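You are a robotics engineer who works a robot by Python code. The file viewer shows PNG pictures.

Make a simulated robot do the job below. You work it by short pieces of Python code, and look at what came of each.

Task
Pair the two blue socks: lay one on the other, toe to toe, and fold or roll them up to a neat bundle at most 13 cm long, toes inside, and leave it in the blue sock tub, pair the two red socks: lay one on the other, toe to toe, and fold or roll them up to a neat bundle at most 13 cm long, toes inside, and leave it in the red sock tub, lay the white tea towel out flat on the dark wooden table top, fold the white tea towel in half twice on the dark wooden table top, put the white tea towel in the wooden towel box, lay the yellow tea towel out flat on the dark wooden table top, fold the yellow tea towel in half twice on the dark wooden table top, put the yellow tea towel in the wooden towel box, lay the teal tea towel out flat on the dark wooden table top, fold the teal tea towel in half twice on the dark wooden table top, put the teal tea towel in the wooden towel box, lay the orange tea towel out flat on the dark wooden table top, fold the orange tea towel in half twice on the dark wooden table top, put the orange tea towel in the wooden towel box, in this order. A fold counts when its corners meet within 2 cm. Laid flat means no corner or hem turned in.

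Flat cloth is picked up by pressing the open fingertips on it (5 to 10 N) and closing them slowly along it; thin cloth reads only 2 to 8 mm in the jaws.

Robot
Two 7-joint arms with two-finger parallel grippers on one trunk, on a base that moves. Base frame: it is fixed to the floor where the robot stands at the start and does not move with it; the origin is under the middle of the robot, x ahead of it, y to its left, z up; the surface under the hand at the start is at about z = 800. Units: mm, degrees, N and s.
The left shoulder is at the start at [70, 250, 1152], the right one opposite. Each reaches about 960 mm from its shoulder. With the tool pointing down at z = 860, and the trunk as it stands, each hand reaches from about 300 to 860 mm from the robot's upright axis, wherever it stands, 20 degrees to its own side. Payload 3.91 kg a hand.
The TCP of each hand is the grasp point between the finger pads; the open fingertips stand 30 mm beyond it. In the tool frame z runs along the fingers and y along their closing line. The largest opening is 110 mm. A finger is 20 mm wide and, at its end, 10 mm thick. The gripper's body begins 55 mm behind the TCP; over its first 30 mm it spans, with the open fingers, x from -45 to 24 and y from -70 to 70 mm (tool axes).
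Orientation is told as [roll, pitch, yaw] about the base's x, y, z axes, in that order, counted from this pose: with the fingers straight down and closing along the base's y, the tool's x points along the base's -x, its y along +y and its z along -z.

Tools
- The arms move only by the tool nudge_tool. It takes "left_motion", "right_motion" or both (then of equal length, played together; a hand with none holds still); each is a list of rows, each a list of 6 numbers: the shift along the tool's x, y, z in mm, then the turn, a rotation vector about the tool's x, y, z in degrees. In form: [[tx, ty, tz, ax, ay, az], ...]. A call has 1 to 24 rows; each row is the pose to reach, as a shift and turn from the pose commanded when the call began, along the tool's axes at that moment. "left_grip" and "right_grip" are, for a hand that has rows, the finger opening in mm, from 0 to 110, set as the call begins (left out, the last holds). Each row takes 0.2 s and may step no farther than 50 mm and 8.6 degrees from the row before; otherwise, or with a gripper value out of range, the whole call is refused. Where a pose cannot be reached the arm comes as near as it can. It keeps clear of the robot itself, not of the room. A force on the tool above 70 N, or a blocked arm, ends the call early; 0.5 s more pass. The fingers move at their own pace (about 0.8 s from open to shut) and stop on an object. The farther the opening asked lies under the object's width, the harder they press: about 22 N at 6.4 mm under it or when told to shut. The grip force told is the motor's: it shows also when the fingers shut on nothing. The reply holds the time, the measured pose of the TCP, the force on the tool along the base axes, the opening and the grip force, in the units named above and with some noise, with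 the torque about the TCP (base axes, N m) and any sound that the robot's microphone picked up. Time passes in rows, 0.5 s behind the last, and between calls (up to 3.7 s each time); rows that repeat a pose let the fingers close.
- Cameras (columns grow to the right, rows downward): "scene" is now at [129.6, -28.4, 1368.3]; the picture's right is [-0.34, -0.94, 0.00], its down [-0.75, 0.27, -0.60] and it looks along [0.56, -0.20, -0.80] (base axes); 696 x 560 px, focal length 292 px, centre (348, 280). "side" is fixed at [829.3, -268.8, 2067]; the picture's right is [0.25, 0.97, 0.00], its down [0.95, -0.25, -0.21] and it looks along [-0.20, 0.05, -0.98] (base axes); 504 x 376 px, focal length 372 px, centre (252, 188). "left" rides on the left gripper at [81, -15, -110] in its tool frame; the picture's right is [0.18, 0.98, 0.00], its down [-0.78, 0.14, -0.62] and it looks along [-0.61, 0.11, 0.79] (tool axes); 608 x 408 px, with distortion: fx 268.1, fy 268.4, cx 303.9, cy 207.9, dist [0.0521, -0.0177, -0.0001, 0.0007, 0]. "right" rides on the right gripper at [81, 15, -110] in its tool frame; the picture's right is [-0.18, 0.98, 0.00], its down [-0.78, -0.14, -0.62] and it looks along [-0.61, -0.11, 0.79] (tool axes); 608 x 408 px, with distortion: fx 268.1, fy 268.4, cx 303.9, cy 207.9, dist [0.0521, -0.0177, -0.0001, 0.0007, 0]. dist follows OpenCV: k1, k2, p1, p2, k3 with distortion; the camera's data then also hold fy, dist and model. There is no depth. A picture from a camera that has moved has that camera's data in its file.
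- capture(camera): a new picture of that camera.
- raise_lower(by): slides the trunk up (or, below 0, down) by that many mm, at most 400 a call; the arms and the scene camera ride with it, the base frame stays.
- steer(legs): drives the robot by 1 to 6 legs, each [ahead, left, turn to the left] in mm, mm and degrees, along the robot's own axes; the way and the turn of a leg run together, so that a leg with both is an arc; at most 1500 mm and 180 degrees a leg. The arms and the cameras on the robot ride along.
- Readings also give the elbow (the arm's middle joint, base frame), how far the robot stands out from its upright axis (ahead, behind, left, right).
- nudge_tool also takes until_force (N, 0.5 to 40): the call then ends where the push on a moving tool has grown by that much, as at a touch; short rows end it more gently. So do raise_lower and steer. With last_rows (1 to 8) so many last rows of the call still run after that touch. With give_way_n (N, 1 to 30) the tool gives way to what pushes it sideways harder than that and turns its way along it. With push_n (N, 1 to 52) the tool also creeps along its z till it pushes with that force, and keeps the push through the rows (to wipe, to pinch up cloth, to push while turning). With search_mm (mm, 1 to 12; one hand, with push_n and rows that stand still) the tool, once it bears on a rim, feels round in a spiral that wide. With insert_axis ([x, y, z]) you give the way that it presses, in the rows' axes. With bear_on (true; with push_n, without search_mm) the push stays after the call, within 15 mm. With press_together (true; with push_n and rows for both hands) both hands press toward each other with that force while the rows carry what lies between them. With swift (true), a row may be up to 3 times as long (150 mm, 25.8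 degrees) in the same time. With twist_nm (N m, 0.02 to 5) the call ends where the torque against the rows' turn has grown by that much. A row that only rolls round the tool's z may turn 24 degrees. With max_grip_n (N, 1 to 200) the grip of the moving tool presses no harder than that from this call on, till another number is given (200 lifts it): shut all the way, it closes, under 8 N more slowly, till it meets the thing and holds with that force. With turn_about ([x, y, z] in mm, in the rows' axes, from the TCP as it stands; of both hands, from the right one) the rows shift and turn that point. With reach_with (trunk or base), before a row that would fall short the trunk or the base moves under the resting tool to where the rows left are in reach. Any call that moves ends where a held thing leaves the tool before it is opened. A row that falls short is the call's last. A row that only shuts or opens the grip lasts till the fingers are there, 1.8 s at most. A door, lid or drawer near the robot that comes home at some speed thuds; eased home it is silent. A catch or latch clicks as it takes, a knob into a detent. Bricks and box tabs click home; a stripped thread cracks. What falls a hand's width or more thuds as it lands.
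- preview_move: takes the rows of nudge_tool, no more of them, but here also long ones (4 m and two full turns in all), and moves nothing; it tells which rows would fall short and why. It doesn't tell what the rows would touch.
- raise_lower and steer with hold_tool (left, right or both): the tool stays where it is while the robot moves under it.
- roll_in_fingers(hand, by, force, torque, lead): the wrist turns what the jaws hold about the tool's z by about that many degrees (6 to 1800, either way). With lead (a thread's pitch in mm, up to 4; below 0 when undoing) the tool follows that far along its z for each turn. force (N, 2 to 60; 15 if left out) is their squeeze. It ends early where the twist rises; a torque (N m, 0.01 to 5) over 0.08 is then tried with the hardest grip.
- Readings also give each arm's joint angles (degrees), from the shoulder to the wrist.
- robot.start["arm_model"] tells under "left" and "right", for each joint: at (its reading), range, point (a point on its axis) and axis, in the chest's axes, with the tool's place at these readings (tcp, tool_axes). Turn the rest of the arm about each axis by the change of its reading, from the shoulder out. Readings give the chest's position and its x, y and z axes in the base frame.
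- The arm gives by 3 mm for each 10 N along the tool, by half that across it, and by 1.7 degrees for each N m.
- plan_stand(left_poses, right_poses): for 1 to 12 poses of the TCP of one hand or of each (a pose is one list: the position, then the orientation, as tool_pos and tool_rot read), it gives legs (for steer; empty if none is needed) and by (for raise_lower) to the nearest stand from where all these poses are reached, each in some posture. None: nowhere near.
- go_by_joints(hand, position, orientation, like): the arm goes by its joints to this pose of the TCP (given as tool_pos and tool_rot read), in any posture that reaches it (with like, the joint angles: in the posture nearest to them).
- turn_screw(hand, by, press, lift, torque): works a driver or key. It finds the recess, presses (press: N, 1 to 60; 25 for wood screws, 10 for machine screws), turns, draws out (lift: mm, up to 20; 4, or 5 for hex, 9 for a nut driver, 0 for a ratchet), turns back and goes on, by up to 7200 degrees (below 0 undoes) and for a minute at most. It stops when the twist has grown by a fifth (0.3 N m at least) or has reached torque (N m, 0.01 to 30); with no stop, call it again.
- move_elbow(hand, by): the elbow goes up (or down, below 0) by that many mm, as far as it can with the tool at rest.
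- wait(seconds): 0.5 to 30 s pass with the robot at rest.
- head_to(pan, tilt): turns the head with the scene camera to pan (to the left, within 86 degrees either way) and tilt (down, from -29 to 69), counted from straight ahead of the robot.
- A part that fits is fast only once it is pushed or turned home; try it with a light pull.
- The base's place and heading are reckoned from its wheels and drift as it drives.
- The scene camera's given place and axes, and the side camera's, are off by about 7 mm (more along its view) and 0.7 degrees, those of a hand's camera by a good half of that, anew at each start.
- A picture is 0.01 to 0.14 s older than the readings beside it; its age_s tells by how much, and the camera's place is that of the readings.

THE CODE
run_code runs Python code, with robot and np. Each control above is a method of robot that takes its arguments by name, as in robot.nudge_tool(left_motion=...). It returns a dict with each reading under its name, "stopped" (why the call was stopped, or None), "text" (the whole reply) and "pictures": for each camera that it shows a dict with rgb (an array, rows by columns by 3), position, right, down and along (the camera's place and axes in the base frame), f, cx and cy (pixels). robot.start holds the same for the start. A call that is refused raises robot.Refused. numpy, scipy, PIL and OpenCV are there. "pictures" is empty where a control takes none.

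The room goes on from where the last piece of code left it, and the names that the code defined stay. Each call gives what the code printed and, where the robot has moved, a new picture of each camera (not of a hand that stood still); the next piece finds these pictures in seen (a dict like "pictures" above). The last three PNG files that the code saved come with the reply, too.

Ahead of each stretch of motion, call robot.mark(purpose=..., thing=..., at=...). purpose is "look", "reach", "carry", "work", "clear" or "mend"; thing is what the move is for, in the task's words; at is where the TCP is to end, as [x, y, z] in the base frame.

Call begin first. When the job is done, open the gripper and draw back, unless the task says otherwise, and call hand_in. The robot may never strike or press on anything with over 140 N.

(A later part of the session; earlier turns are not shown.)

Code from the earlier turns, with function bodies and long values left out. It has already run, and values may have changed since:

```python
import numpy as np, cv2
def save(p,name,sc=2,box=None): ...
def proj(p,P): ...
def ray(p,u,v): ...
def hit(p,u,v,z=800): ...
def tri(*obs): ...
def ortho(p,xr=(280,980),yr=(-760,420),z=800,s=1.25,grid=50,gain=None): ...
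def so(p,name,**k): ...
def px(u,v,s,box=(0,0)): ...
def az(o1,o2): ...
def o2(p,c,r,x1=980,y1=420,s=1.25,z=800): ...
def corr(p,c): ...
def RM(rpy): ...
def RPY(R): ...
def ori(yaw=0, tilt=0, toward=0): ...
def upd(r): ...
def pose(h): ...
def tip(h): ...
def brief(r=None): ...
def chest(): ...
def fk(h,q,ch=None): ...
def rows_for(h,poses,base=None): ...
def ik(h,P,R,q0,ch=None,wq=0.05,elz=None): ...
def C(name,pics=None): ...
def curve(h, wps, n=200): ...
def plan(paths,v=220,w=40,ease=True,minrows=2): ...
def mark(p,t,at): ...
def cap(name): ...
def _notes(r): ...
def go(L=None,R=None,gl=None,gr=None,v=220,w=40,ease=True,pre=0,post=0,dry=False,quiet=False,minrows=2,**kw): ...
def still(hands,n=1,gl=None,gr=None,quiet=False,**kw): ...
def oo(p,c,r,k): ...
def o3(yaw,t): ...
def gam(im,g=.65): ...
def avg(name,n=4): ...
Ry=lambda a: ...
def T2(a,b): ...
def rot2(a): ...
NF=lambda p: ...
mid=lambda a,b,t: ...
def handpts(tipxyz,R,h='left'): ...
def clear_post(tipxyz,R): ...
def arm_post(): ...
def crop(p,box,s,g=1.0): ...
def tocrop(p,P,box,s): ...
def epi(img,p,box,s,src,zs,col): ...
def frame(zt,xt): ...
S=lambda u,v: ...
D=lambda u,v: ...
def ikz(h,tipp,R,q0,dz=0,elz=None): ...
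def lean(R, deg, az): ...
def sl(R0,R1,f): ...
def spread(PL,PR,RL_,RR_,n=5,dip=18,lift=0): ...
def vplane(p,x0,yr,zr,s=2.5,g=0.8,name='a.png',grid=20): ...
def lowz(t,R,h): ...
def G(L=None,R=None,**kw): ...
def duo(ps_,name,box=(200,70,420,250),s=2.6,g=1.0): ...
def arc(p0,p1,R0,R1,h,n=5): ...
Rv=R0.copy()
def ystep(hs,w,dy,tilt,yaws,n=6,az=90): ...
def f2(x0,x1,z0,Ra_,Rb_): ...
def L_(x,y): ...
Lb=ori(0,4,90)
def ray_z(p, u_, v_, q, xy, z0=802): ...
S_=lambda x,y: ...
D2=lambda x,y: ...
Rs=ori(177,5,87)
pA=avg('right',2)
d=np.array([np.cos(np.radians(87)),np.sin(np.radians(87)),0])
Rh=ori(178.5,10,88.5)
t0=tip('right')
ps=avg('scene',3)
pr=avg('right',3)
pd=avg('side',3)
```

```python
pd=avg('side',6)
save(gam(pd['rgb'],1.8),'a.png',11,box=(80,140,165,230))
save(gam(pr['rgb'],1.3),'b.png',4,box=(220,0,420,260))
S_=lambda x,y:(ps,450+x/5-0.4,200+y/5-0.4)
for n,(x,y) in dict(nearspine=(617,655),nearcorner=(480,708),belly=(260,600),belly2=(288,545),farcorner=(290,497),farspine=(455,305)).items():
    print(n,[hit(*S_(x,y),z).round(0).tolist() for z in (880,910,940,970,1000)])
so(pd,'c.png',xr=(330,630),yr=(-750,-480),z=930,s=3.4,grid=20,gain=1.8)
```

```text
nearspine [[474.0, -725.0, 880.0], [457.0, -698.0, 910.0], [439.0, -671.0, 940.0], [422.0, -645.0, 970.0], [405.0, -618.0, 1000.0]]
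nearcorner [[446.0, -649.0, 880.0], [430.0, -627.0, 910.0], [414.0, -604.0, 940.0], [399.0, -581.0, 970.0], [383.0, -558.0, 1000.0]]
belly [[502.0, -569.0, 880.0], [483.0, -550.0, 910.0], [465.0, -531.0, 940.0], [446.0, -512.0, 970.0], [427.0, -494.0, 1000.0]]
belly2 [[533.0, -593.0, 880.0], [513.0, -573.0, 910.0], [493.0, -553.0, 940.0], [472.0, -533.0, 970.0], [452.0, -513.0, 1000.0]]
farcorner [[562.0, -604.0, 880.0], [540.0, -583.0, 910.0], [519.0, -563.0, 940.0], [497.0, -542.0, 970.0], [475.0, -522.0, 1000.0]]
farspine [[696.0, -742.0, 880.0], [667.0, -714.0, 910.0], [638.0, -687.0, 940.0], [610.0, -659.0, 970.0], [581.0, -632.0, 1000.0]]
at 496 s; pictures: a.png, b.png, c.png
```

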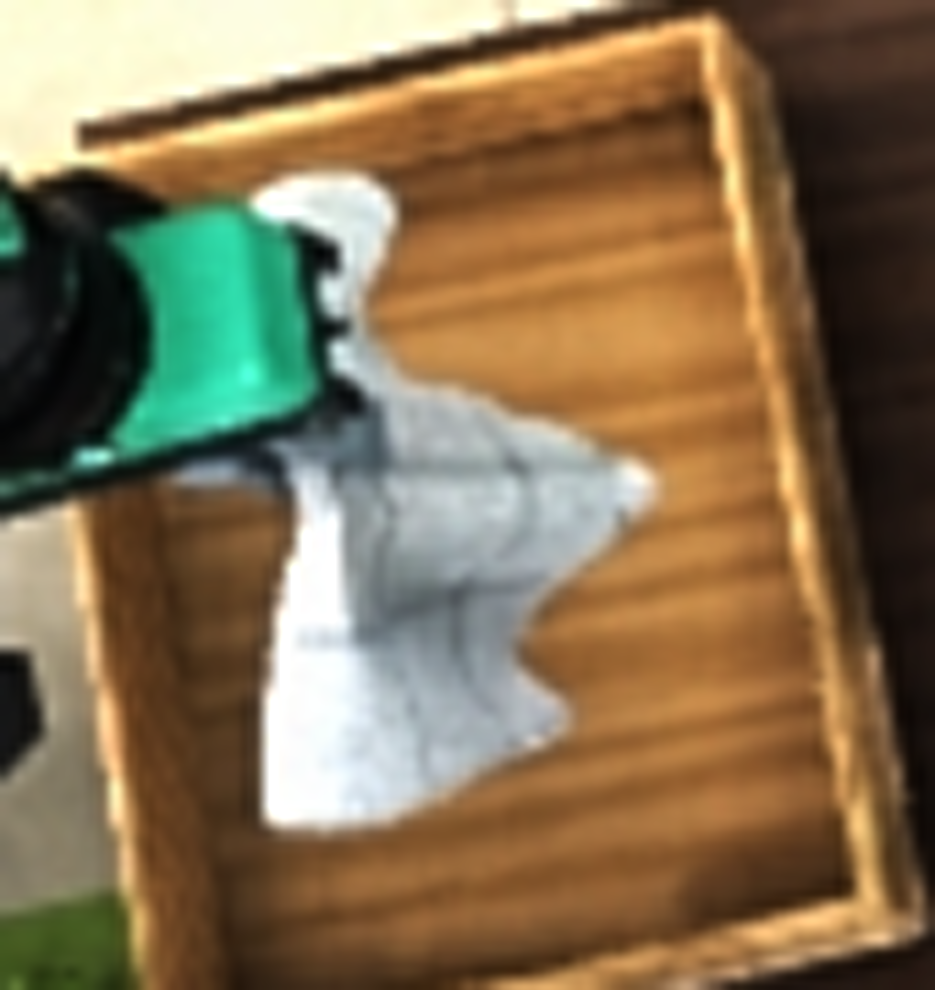

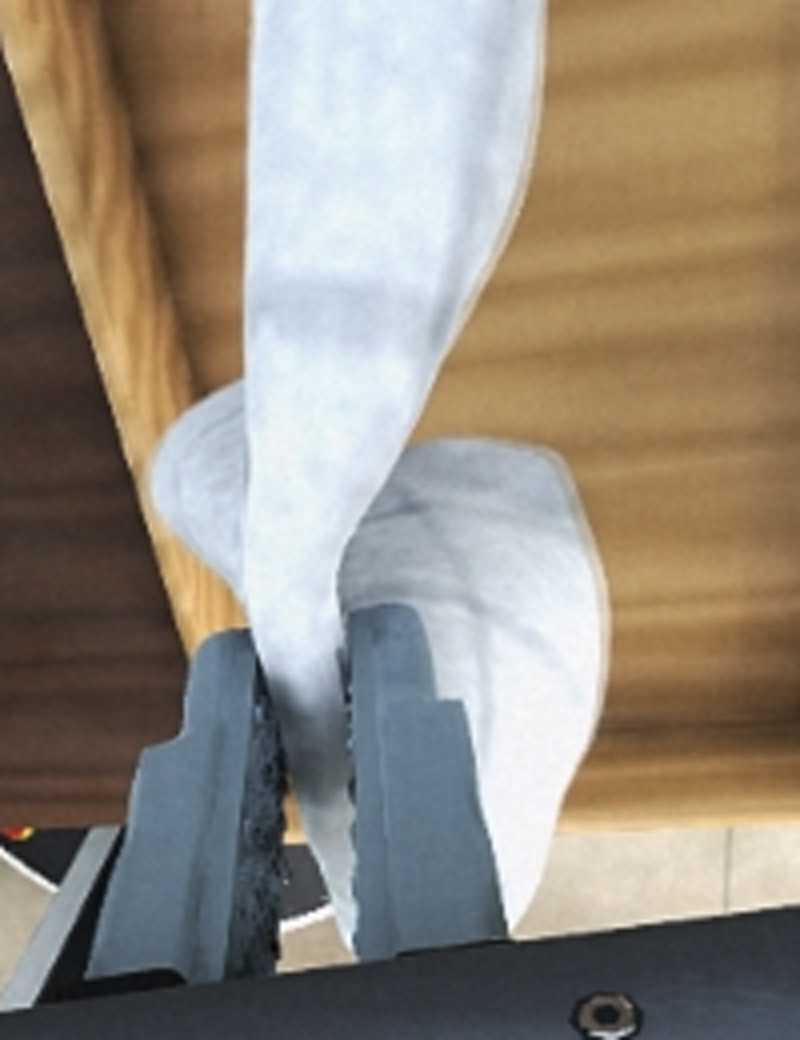

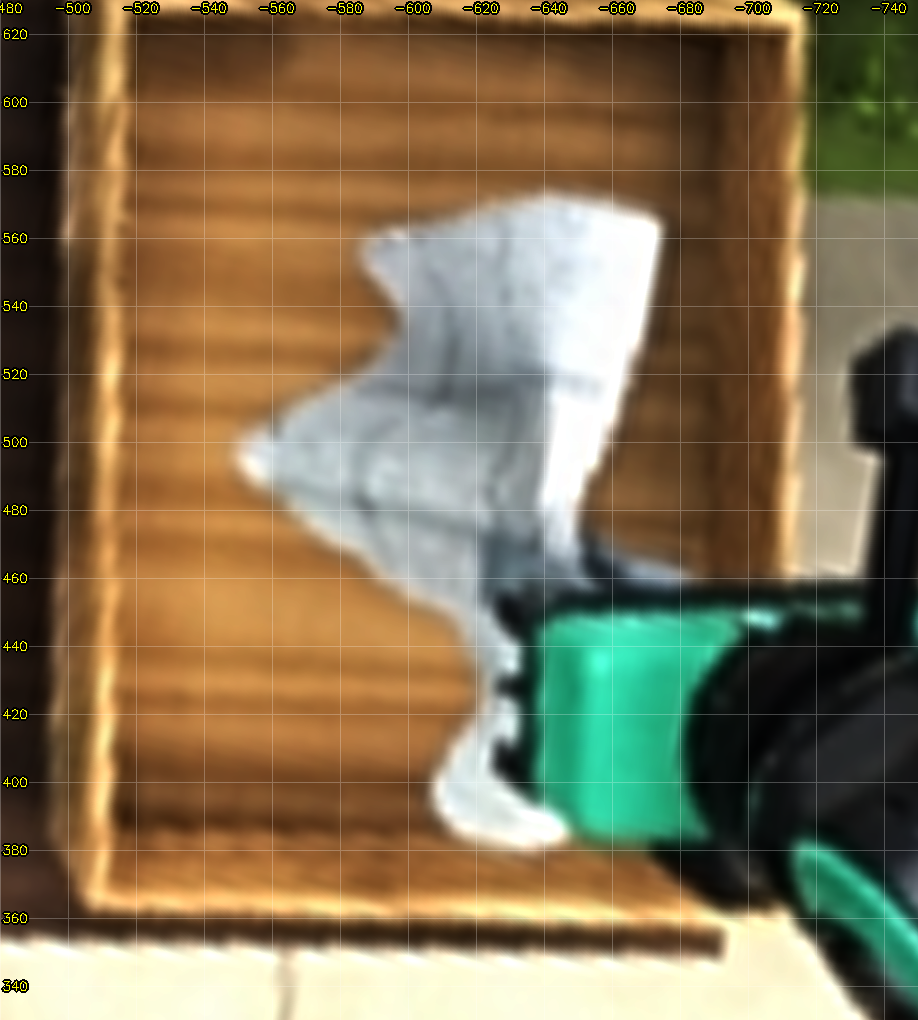

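```python
Rh8=ori(178.5,8,88.5)
mark('carry','white tea towel',(488,-684,820))
W=[((488,-500,1015),Rh),((488,-455,975),Rh),((488,-490,935),Rh),((488,-545,908),Rh),((488,-592,880),Rh)]
r=G(R=W,v=130)
ps=avg('scene',3); pr=avg('right',3); pd=avg('side',3)
save(ps,'a.png',6,box=(450,260,620,420))
save(gam(pd['rgb'],1.8),'b.png',9,box=(80,135,185,240))
```

```text
t 499.0 stopped None
  left tcp [620.2  27.3 969.9] tip [620.1  29.5 940. ] rot [4.2 0.1 0. ] F [0.3 0.3 0.1] w 26.0 g 0.1 
      q [ 69.9  39.9 -74.6  94.1  72.2 -96.3  51.6] el [ 372.1  292.9 1146.1]
  right tcp [ 487.4 -597.6  909.5] tip [ 487.5 -592.5  879.9] rot [ -9.8   0.  178.5] F [ 0.3  0.5 -0.5] w 11.4 g 22.2 
      q [  83.1   73.8 -105.7  110.    88.3  -63.7 -143.6] el [ 199.  -826.9 1230.1]
at 499 s; pictures: scene, right, side, a.png, b.png
```

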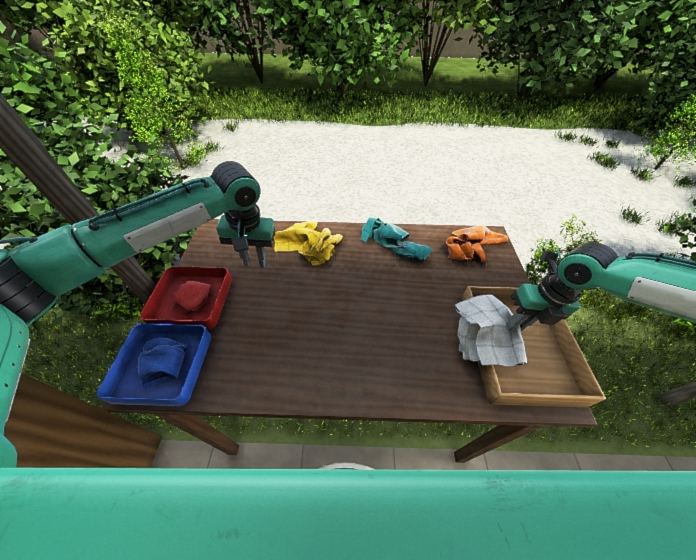

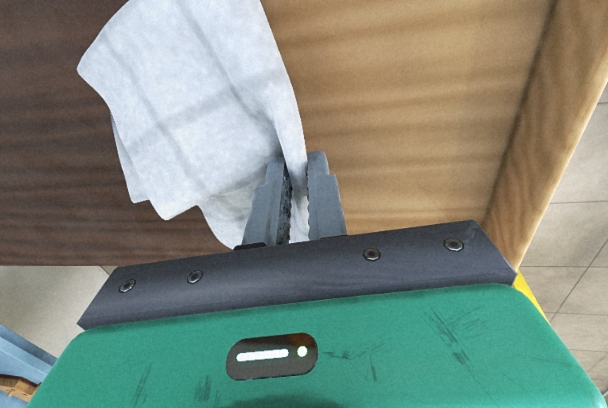

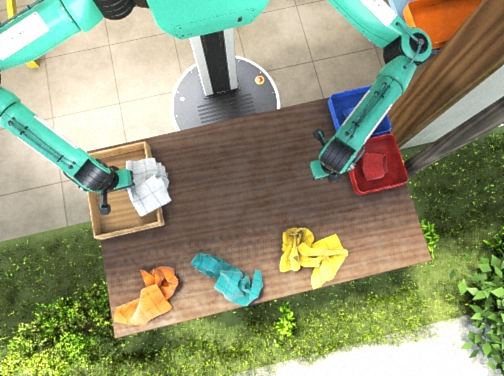

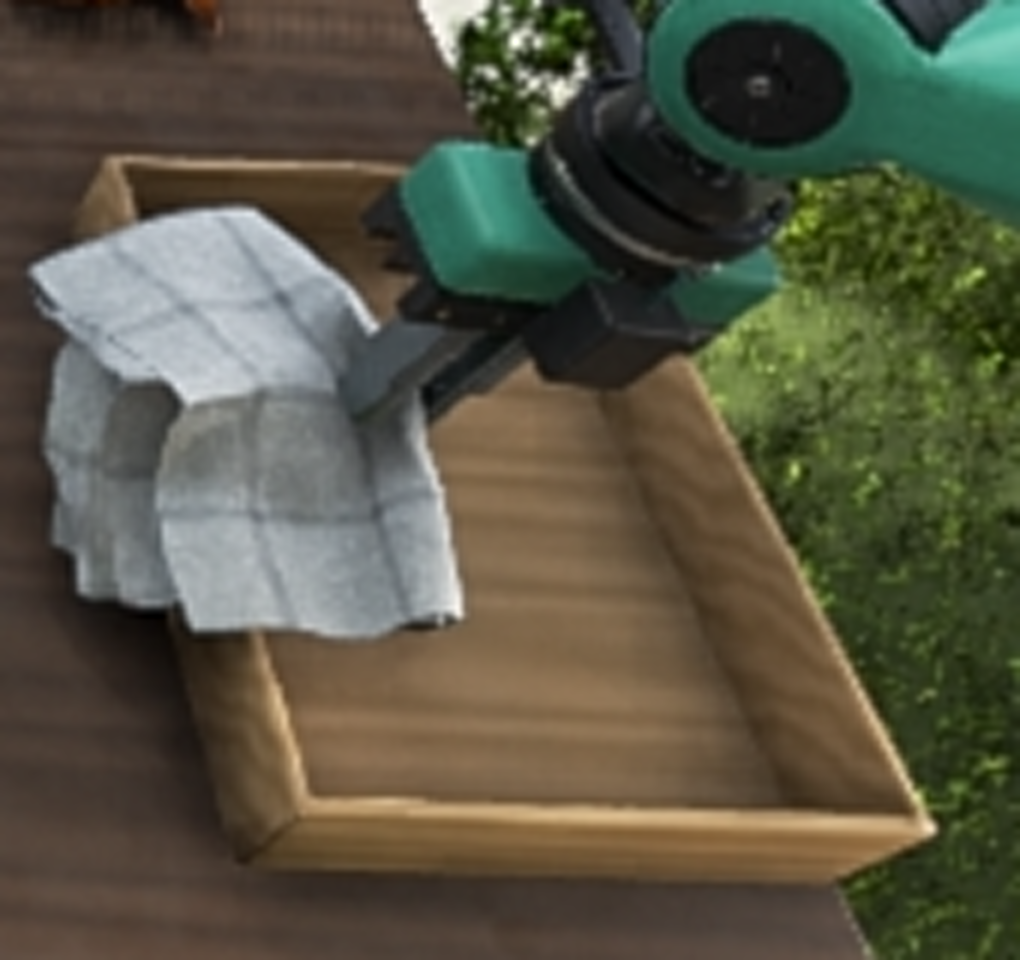

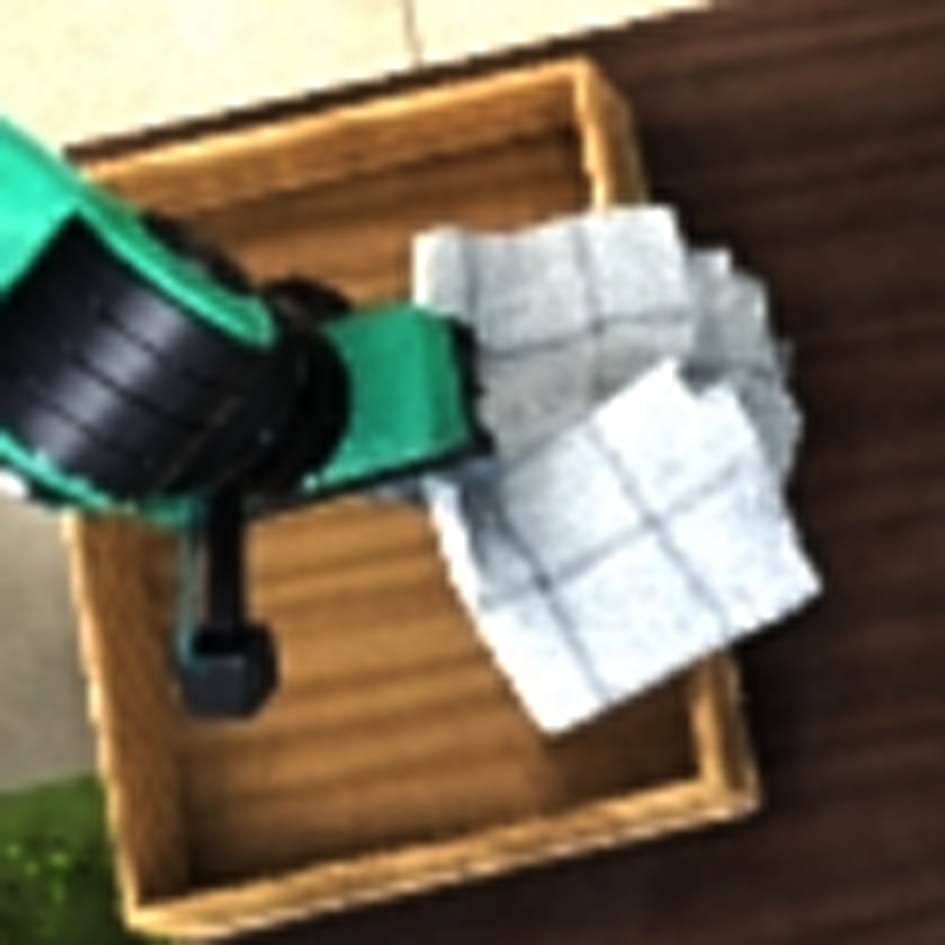

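```python
mark('mend','white tea towel',(500,-300,822))
W=[((488,-575,935),Rh),((488,-520,1000),Rh),((495,-330,1015),Rh),((500,-140,985),Rh),((500,-135,945),Rh),((500,-190,895),Rh),((500,-250,850),Rh),((500,-300,822),Rh)]
r=G(R=W,v=200)
ps=avg('scene',3); pr=avg('right',3); pd=avg('side',3)
so(ps,'a.png',xr=(360,660),yr=(-380,-80),z=802,s=3.2,grid=20)
so(pr,'b.png',xr=(360,660),yr=(-380,-80),z=807,s=3.2,grid=20,gain=1.4)
so(pd,'c.png',xr=(360,660),yr=(-380,-80),z=802,s=3.2,grid=20,gain=2)
```

```text
t 504.6 stopped None
  left tcp [620.2  28.  969.8] tip [620.1  30.1 939.9] rot [4.1 0.1 0. ] F [0.4 0.1 0.4] w 26.0 g 0.1 
      q [ 70.1  40.  -74.8  94.3  72.4 -96.3  51.7] el [ 373.   294.1 1147.1]
  right tcp [ 500.4 -304.8  851.8] tip [ 500.6 -299.5  822.3] rot [-10.2   0.1 178.3] F [ 0.3  0.3 -0.3] w 11.4 g 22.4 
      q [  79.9   35.7 -110.3  108.    75.   -58.  -102.2] el [ 399.6 -667.1 1185.3]
at 505 s; pictures: scene, right, side, a.png, b.png, c.png
```

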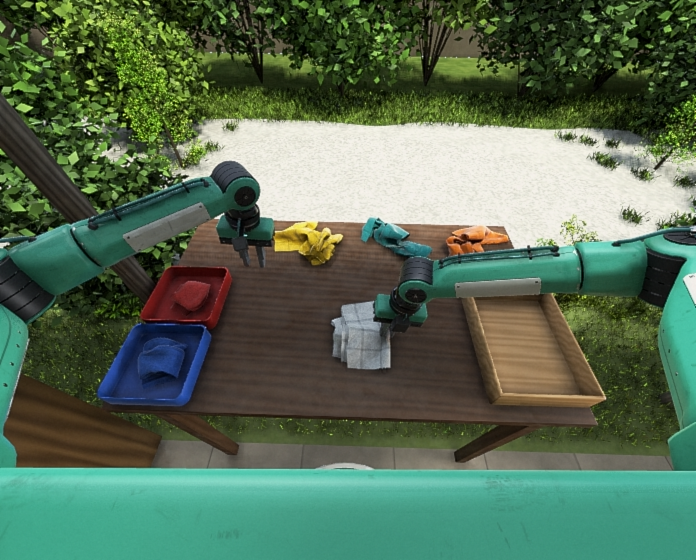

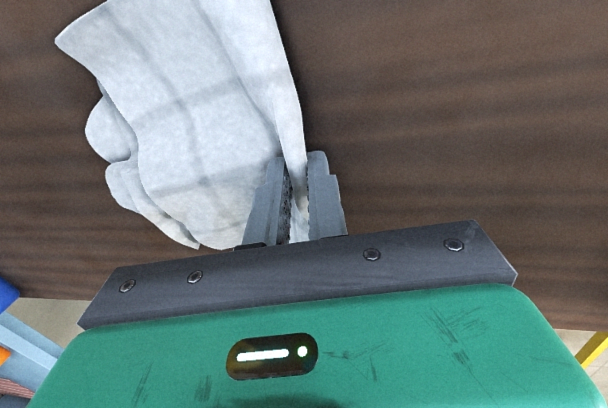

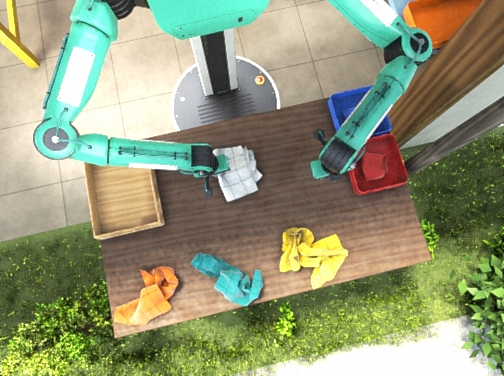

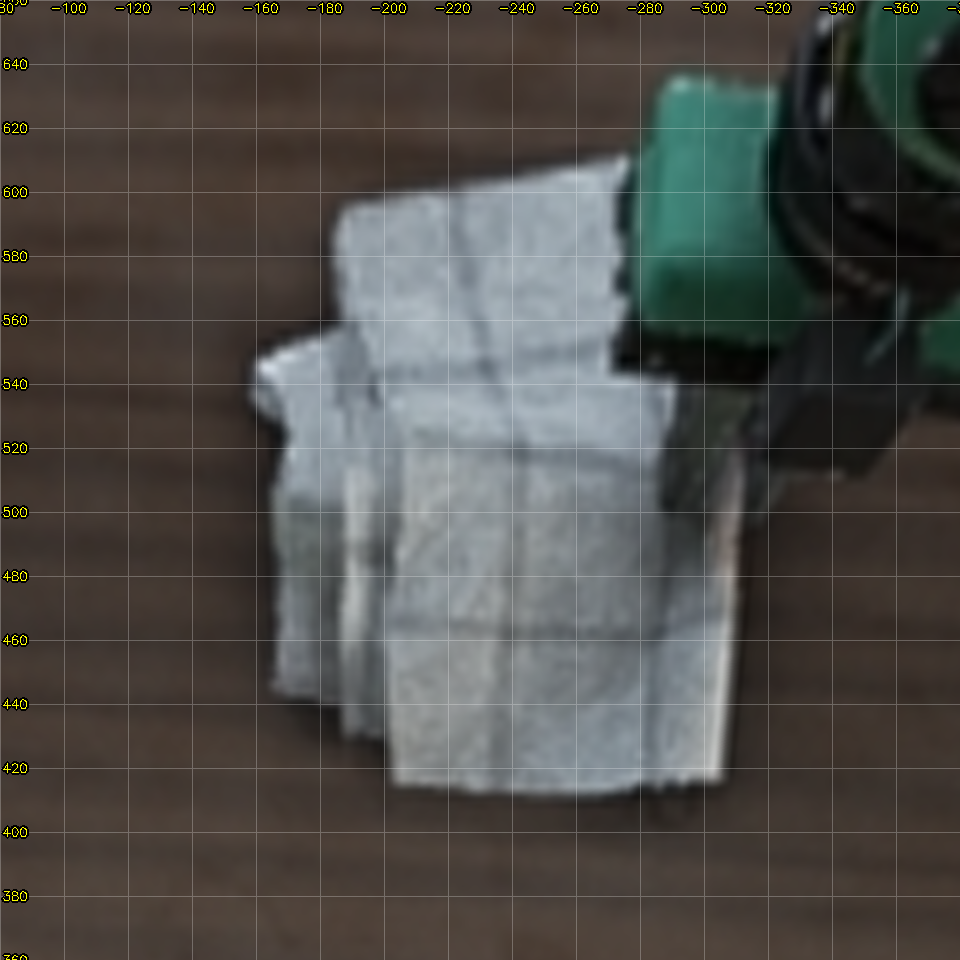

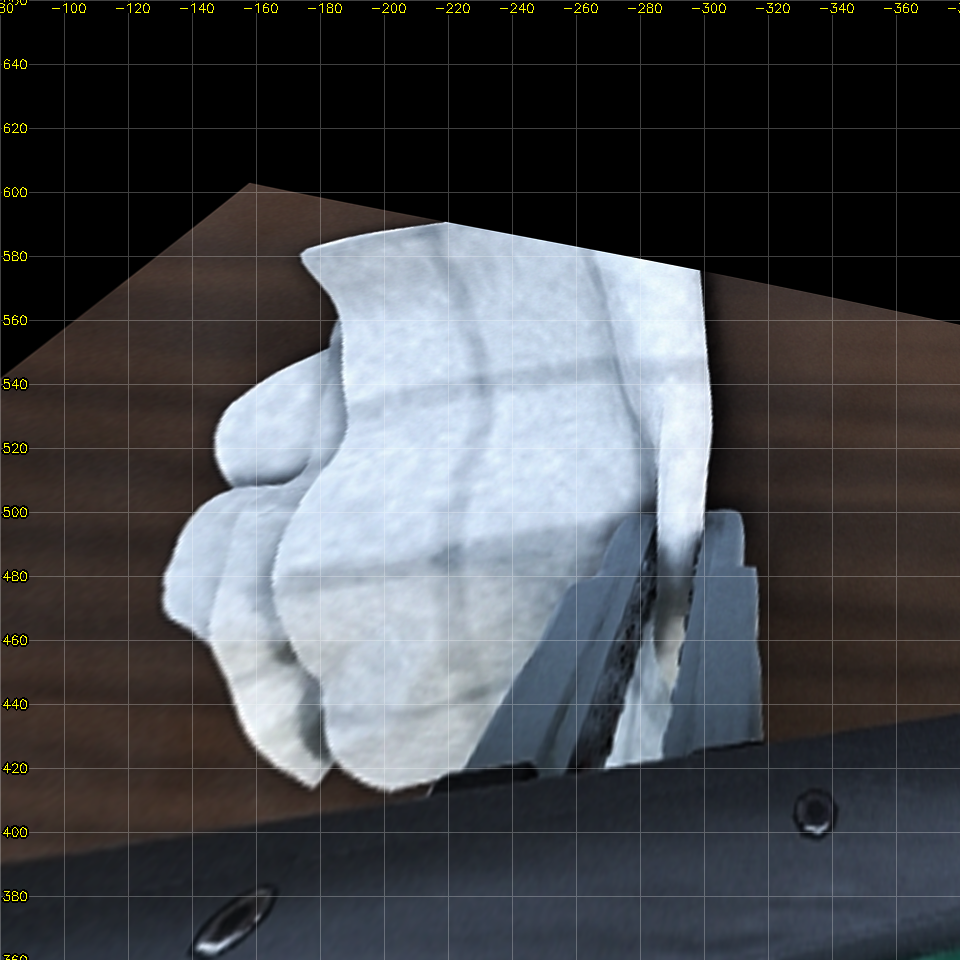

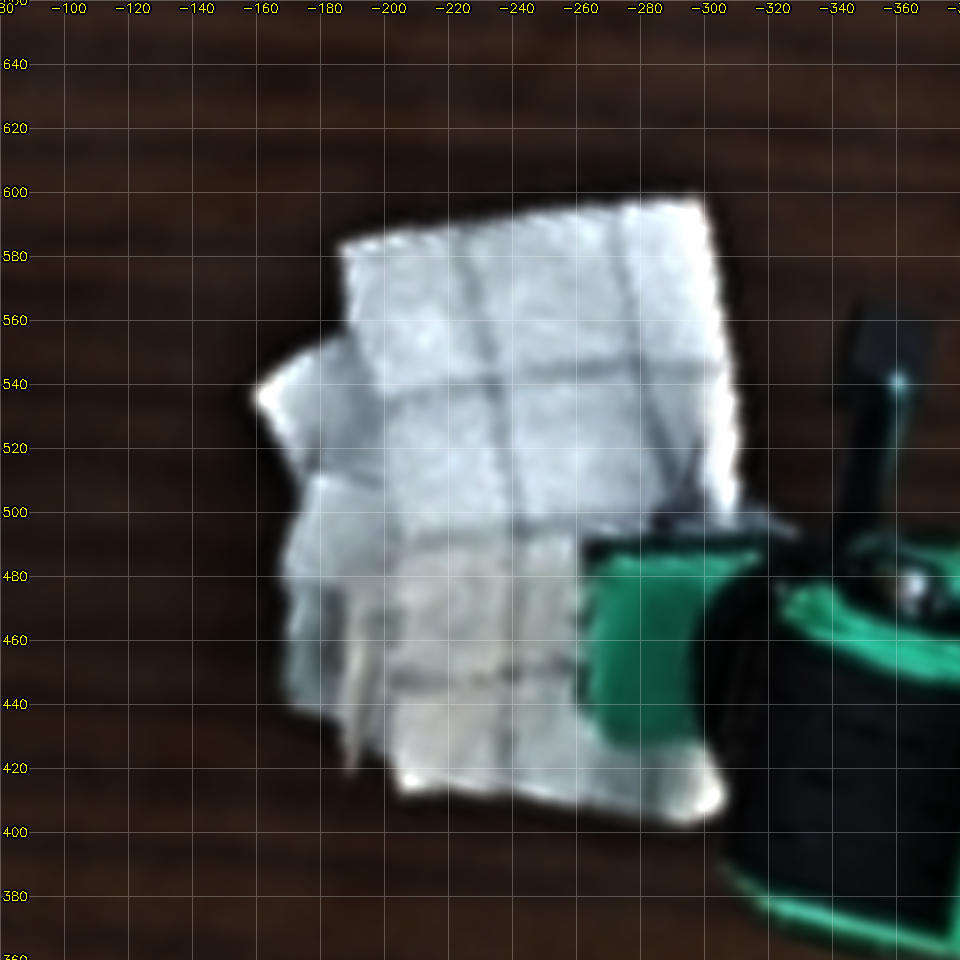

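```python
r=still(['right'],1,gr=42,quiet=True)
LD=ori(45,3,-45)
RW=frame((0.25,0.93,-0.25),(0,0,1))
mark('mend','white tea towel',(425,-214,838))
r=G(R=[((500,-303,870),None),((500,-390,930),Rv),((500,-450,960),Rv)],L=[((570,-40,935),sl(Lb,LD,.3)),((460,-170,895),sl(Lb,LD,.85)),((425,-214,842),LD)],gl=34,v=200)
pl=avg('left',3); ps=avg('scene',2)
so(pl,'a.png',xr=(380,500),yr=(-270,-140),z=803,s=7,grid=10,gain=1.4)
```

```text
t 508.1 stopped None
  left tcp [ 423.9 -214.   872.3] tip [ 425.1 -215.2  842.3] rot [-3.2  0.  45.1] F [0.  0.1 0.3] w 33.8 g 0.1 
      q [ 51.8  18.6 -79.8 111.7  52.7 -97.1 131.6] el [ 376.1  160.1 1014. ]
  right tcp [ 500.9 -450.   990.1] tip [ 500.7 -450.1  960.1] rot [  0.1  -0.3 179.9] F [ 0.1  0.3 -0.3] w 42.4 g 0.0 
      q [  97.1   53.9 -109.5  117.9   87.2  -76.  -116.3] el [ 320.1 -761.  1273.9]
at 508 s; pictures: scene, right, left, side, a.png
```

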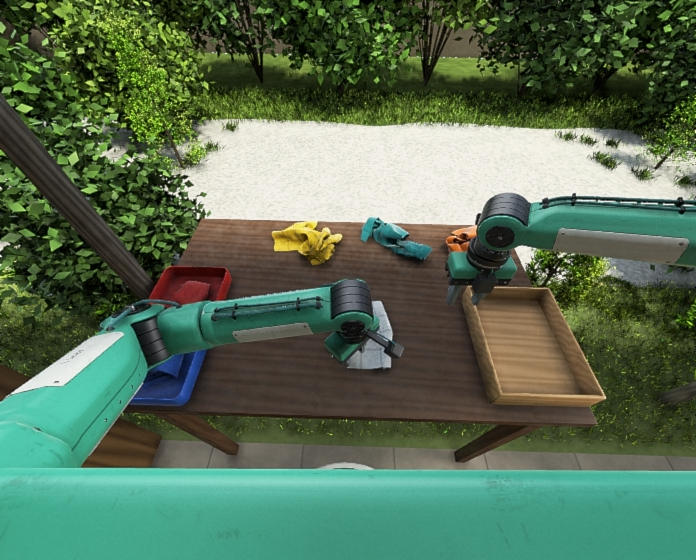

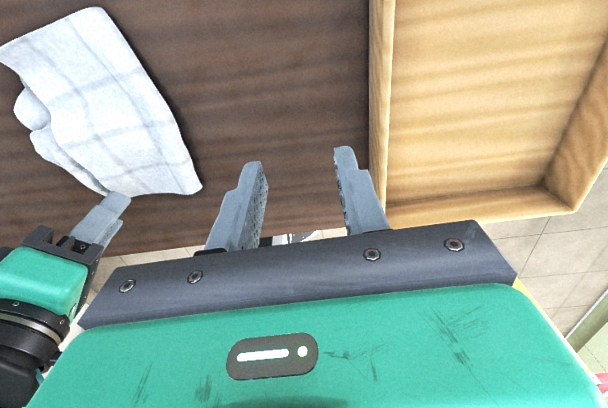

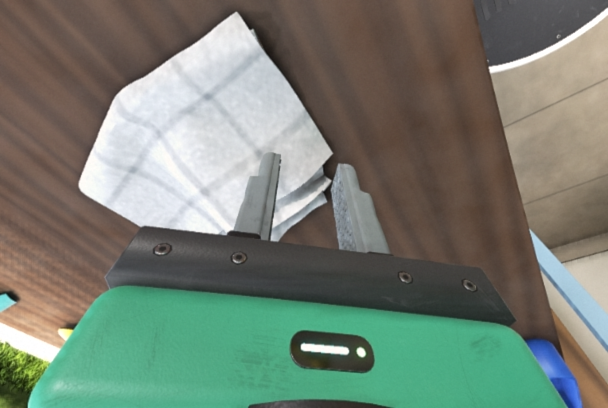

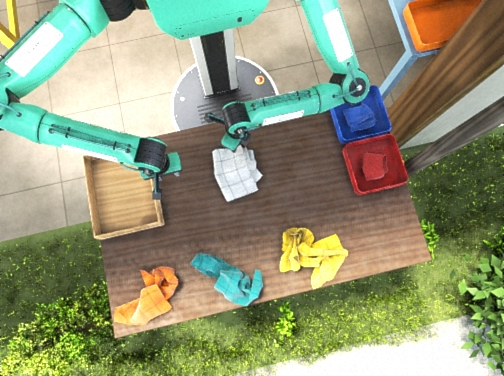

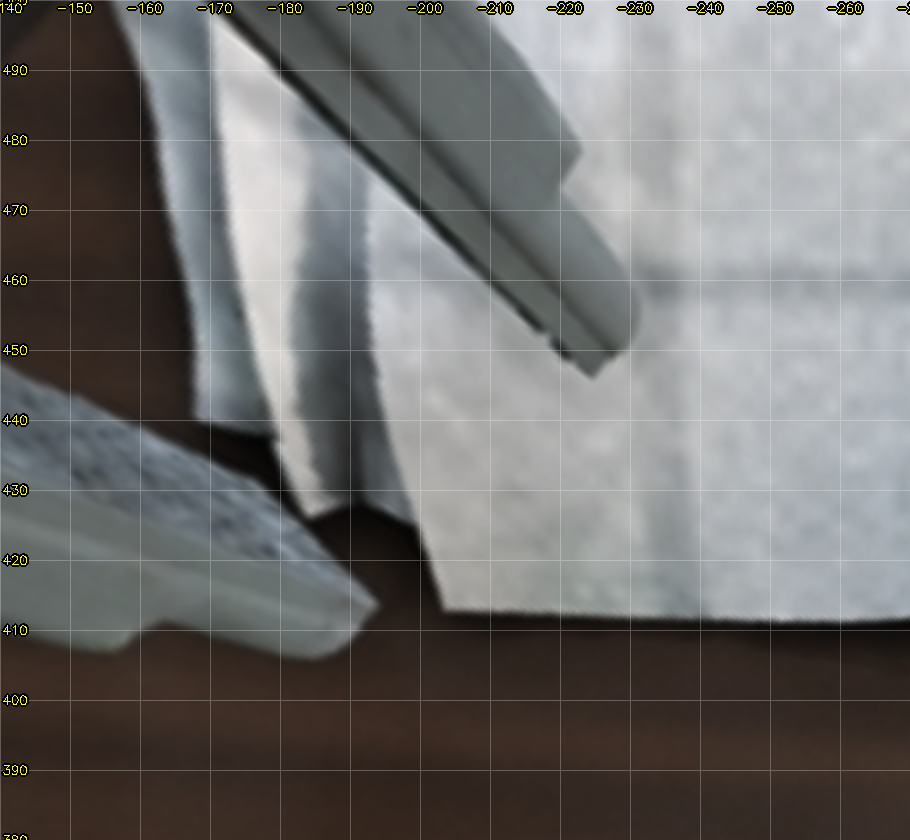

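```python
r=G(L=[((421.5,-212,822),LD),((421.5,-212,803),LD)],v=60,quiet=True)
r=still(['left'],3,push_n=6)
pA=avg('left',2)
r=still(['left'],5,gl=0,push_n=6)
pl=avg('left',2)
duo([pA,pl],'a.png')
```

```text
t 510.9 stopped None
  left tcp [ 421.3 -210.8  830.6] tip [ 422.6 -212.   800.7] rot [-3.4 -0.1 45.1] F [-0.1  0.5  4.5] w 33.8 g 0.0 
      q [ 49.3  19.3 -82.6 108.9  49.  -92.5 130.2] el [ 362.9  165.  1000.9]
  right tcp [ 500.9 -449.8  990.2] tip [ 500.8 -449.9  960.2] rot [  0.1  -0.2 179.9] F [-0.1  0.1 -0.9] w 42.4 g 0.0 
      q [  97.1   53.8 -109.6  117.8   87.2  -75.9 -116.3] el [ 320.  -759.9 1274. ]
t 512.5 stopped None
  left tcp [ 421.7 -211.2  831. ] tip [ 422.8 -212.5  801. ] rot [-3.2  0.3 45.1] F [ 0.3 -0.8  5.9] w 2.3 g 22.1 
      q [ 49.3  19.3 -82.4 108.7  49.5 -92.5 129.9] el [ 364.2  164.9 1001.1]
  right tcp [ 500.9 -449.8  990.2] tip [ 500.8 -449.9  960.2] rot [  0.1  -0.2 179.9] F [-0.1  0.1 -0.6] w 42.4 g 0.1 
      q [  97.1   53.8 -109.6  117.8   87.2  -76.  -116.3] el [ 320.9 -760.  1274.1]
at 513 s; pictures: scene, left, side, a.png
```

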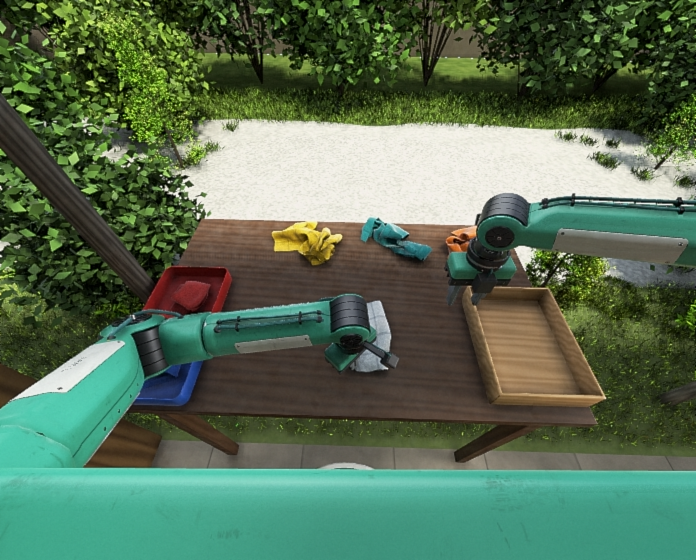

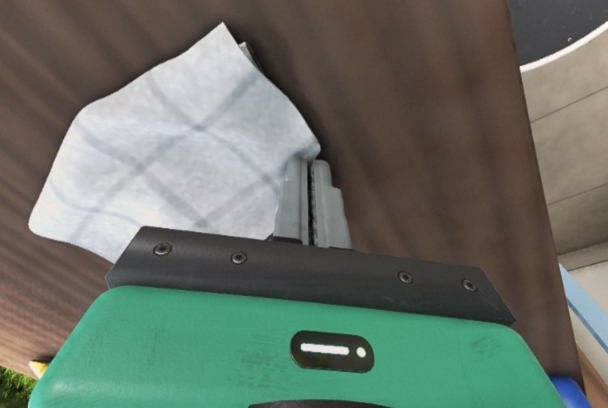

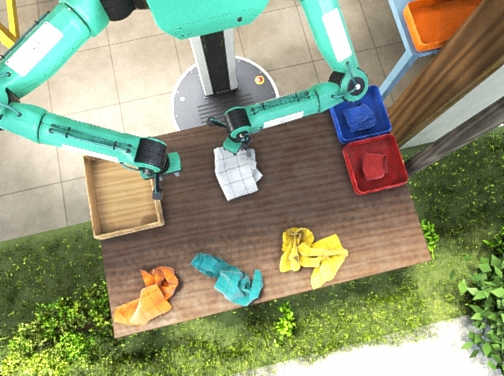

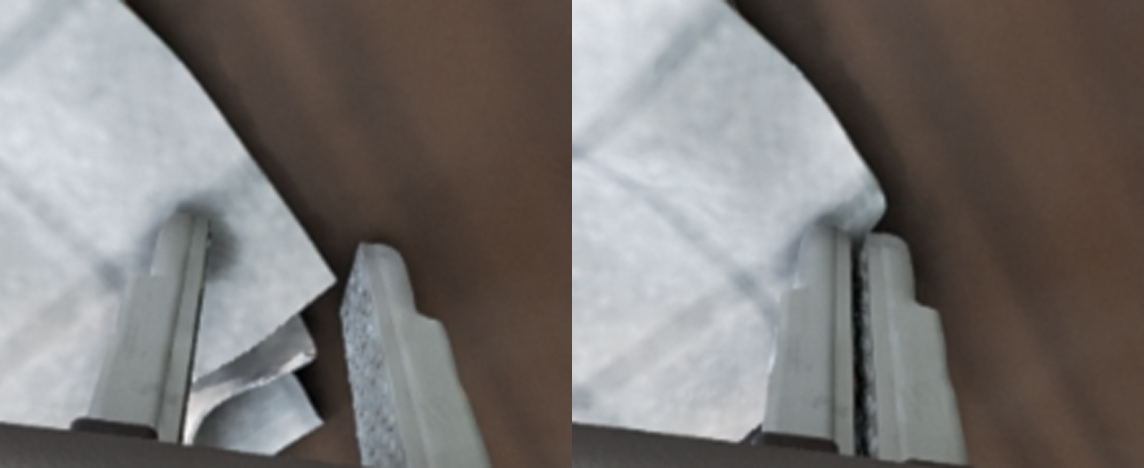

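```python
LH=lean(ori(45,0,0),16,-20)
RH=o3(80,75)
mark('mend','white tea towel',(545,-190,1262))
r=G(L=[((430,-218,860),LD),((480,-230,1000),sl(LD,LH,.4)),((530,-200,1160),sl(LD,LH,.9)),((545,-190,1262),LH)],
    R=[((500,-450,985),sl(Rv,RH,.15)),((505,-440,1010),sl(Rv,RH,.5)),((510,-410,1025),sl(Rv,RH,.85)),((515,-390,1025),RH)],v=220,w=45)
upd(robot.wait(seconds=1.5))
ps=avg('scene',3); pd=avg('side',3); pr=avg('right',3)
save(ps,'a.png',4,box=(250,100,470,380))
save(gam(pd['rgb'],1.6),'b.png',8,box=(170,110,290,220))
```

```text
t 516.9 stopped None
  left tcp [ 535.8 -188.4 1288.3] tip [ 543.6 -191.1 1259.4] rot [-14.3  -7.   45.6] F [ 0.1  0.5 -0.1] w 2.1 g 21.9 
      q [106.4  21.5 -75.1 101.8  95.  -99.6 126.5] el [ 432.9  180.  1361. ]
  right tcp [ 509.6 -418.  1032.5] tip [ 514.5 -389.4 1024.8] rot [ -0.1 -75.2  80.4] F [1.2 0.1 0.2] w 42.4 g 0.0 
      q [ 64.9  72.  -86.6 112.5 161.  -36.5 -97. ] el [ 200.  -822.7 1190.1]
at 521 s; pictures: scene, right, left, side, a.png, b.png
```

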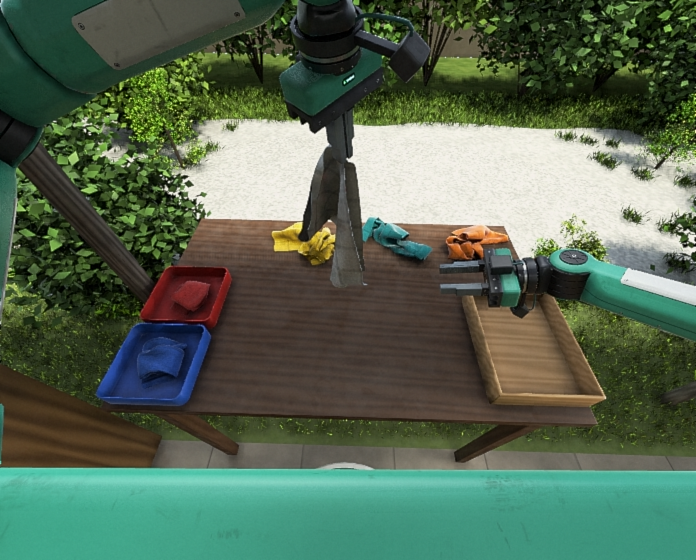

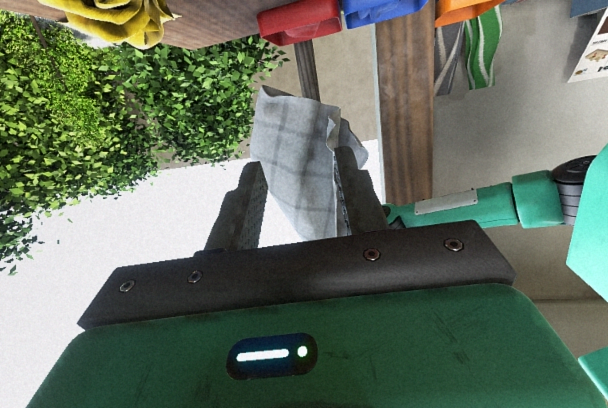

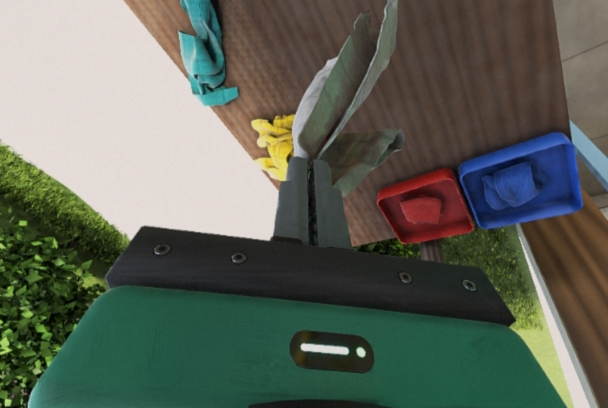

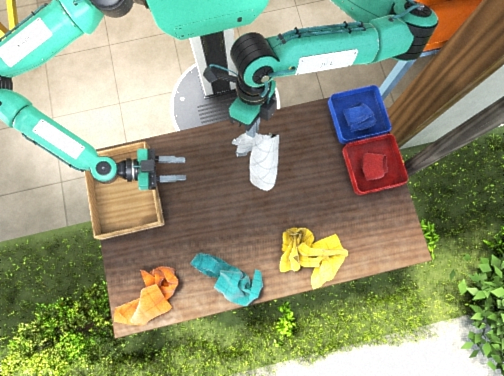

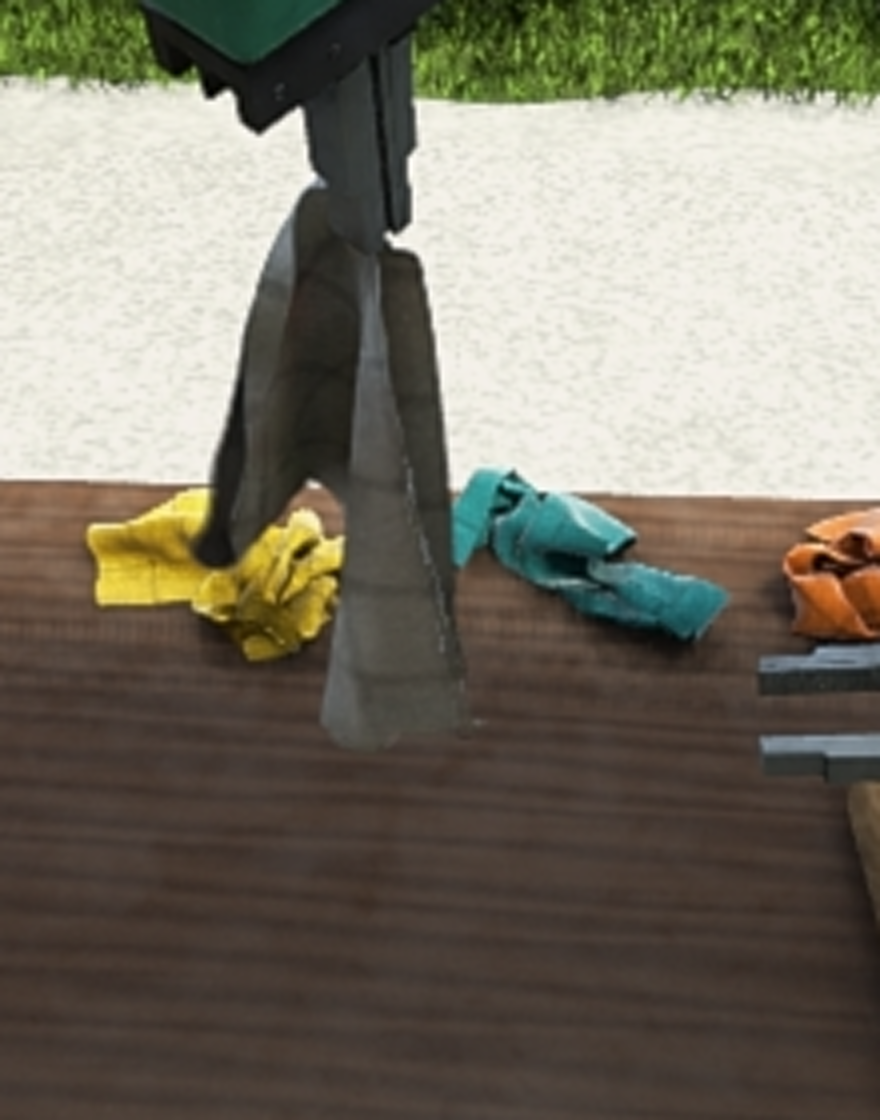

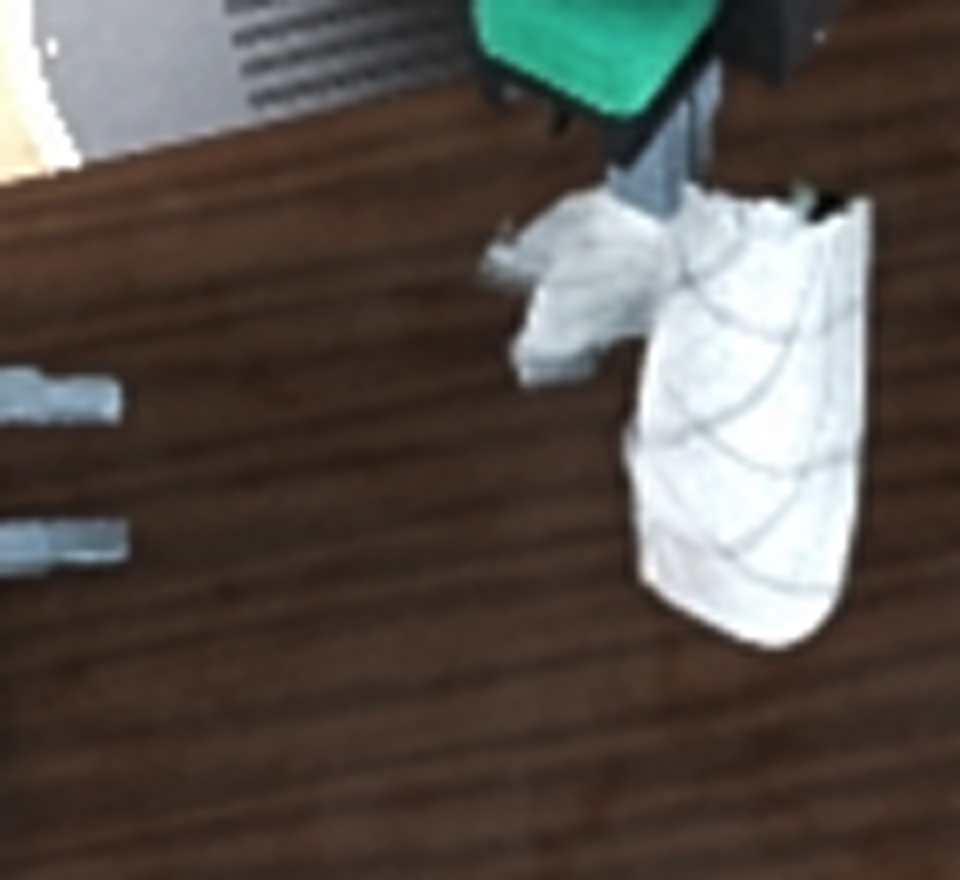

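```python
pl=avg('left',4); pr=avg('right',4); ps=avg('scene',5)
save(gam(pl['rgb'],0.7),'a.png',4.5,box=(250,0,440,230))
save(gam(pr['rgb'],0.7),'b.png',6,box=(235,70,395,245))
save(gam(ps['rgb'],0.55),'c.png',7,box=(290,130,390,300))
```

```text
at 522 s; pictures: a.png, b.png, c.png
```

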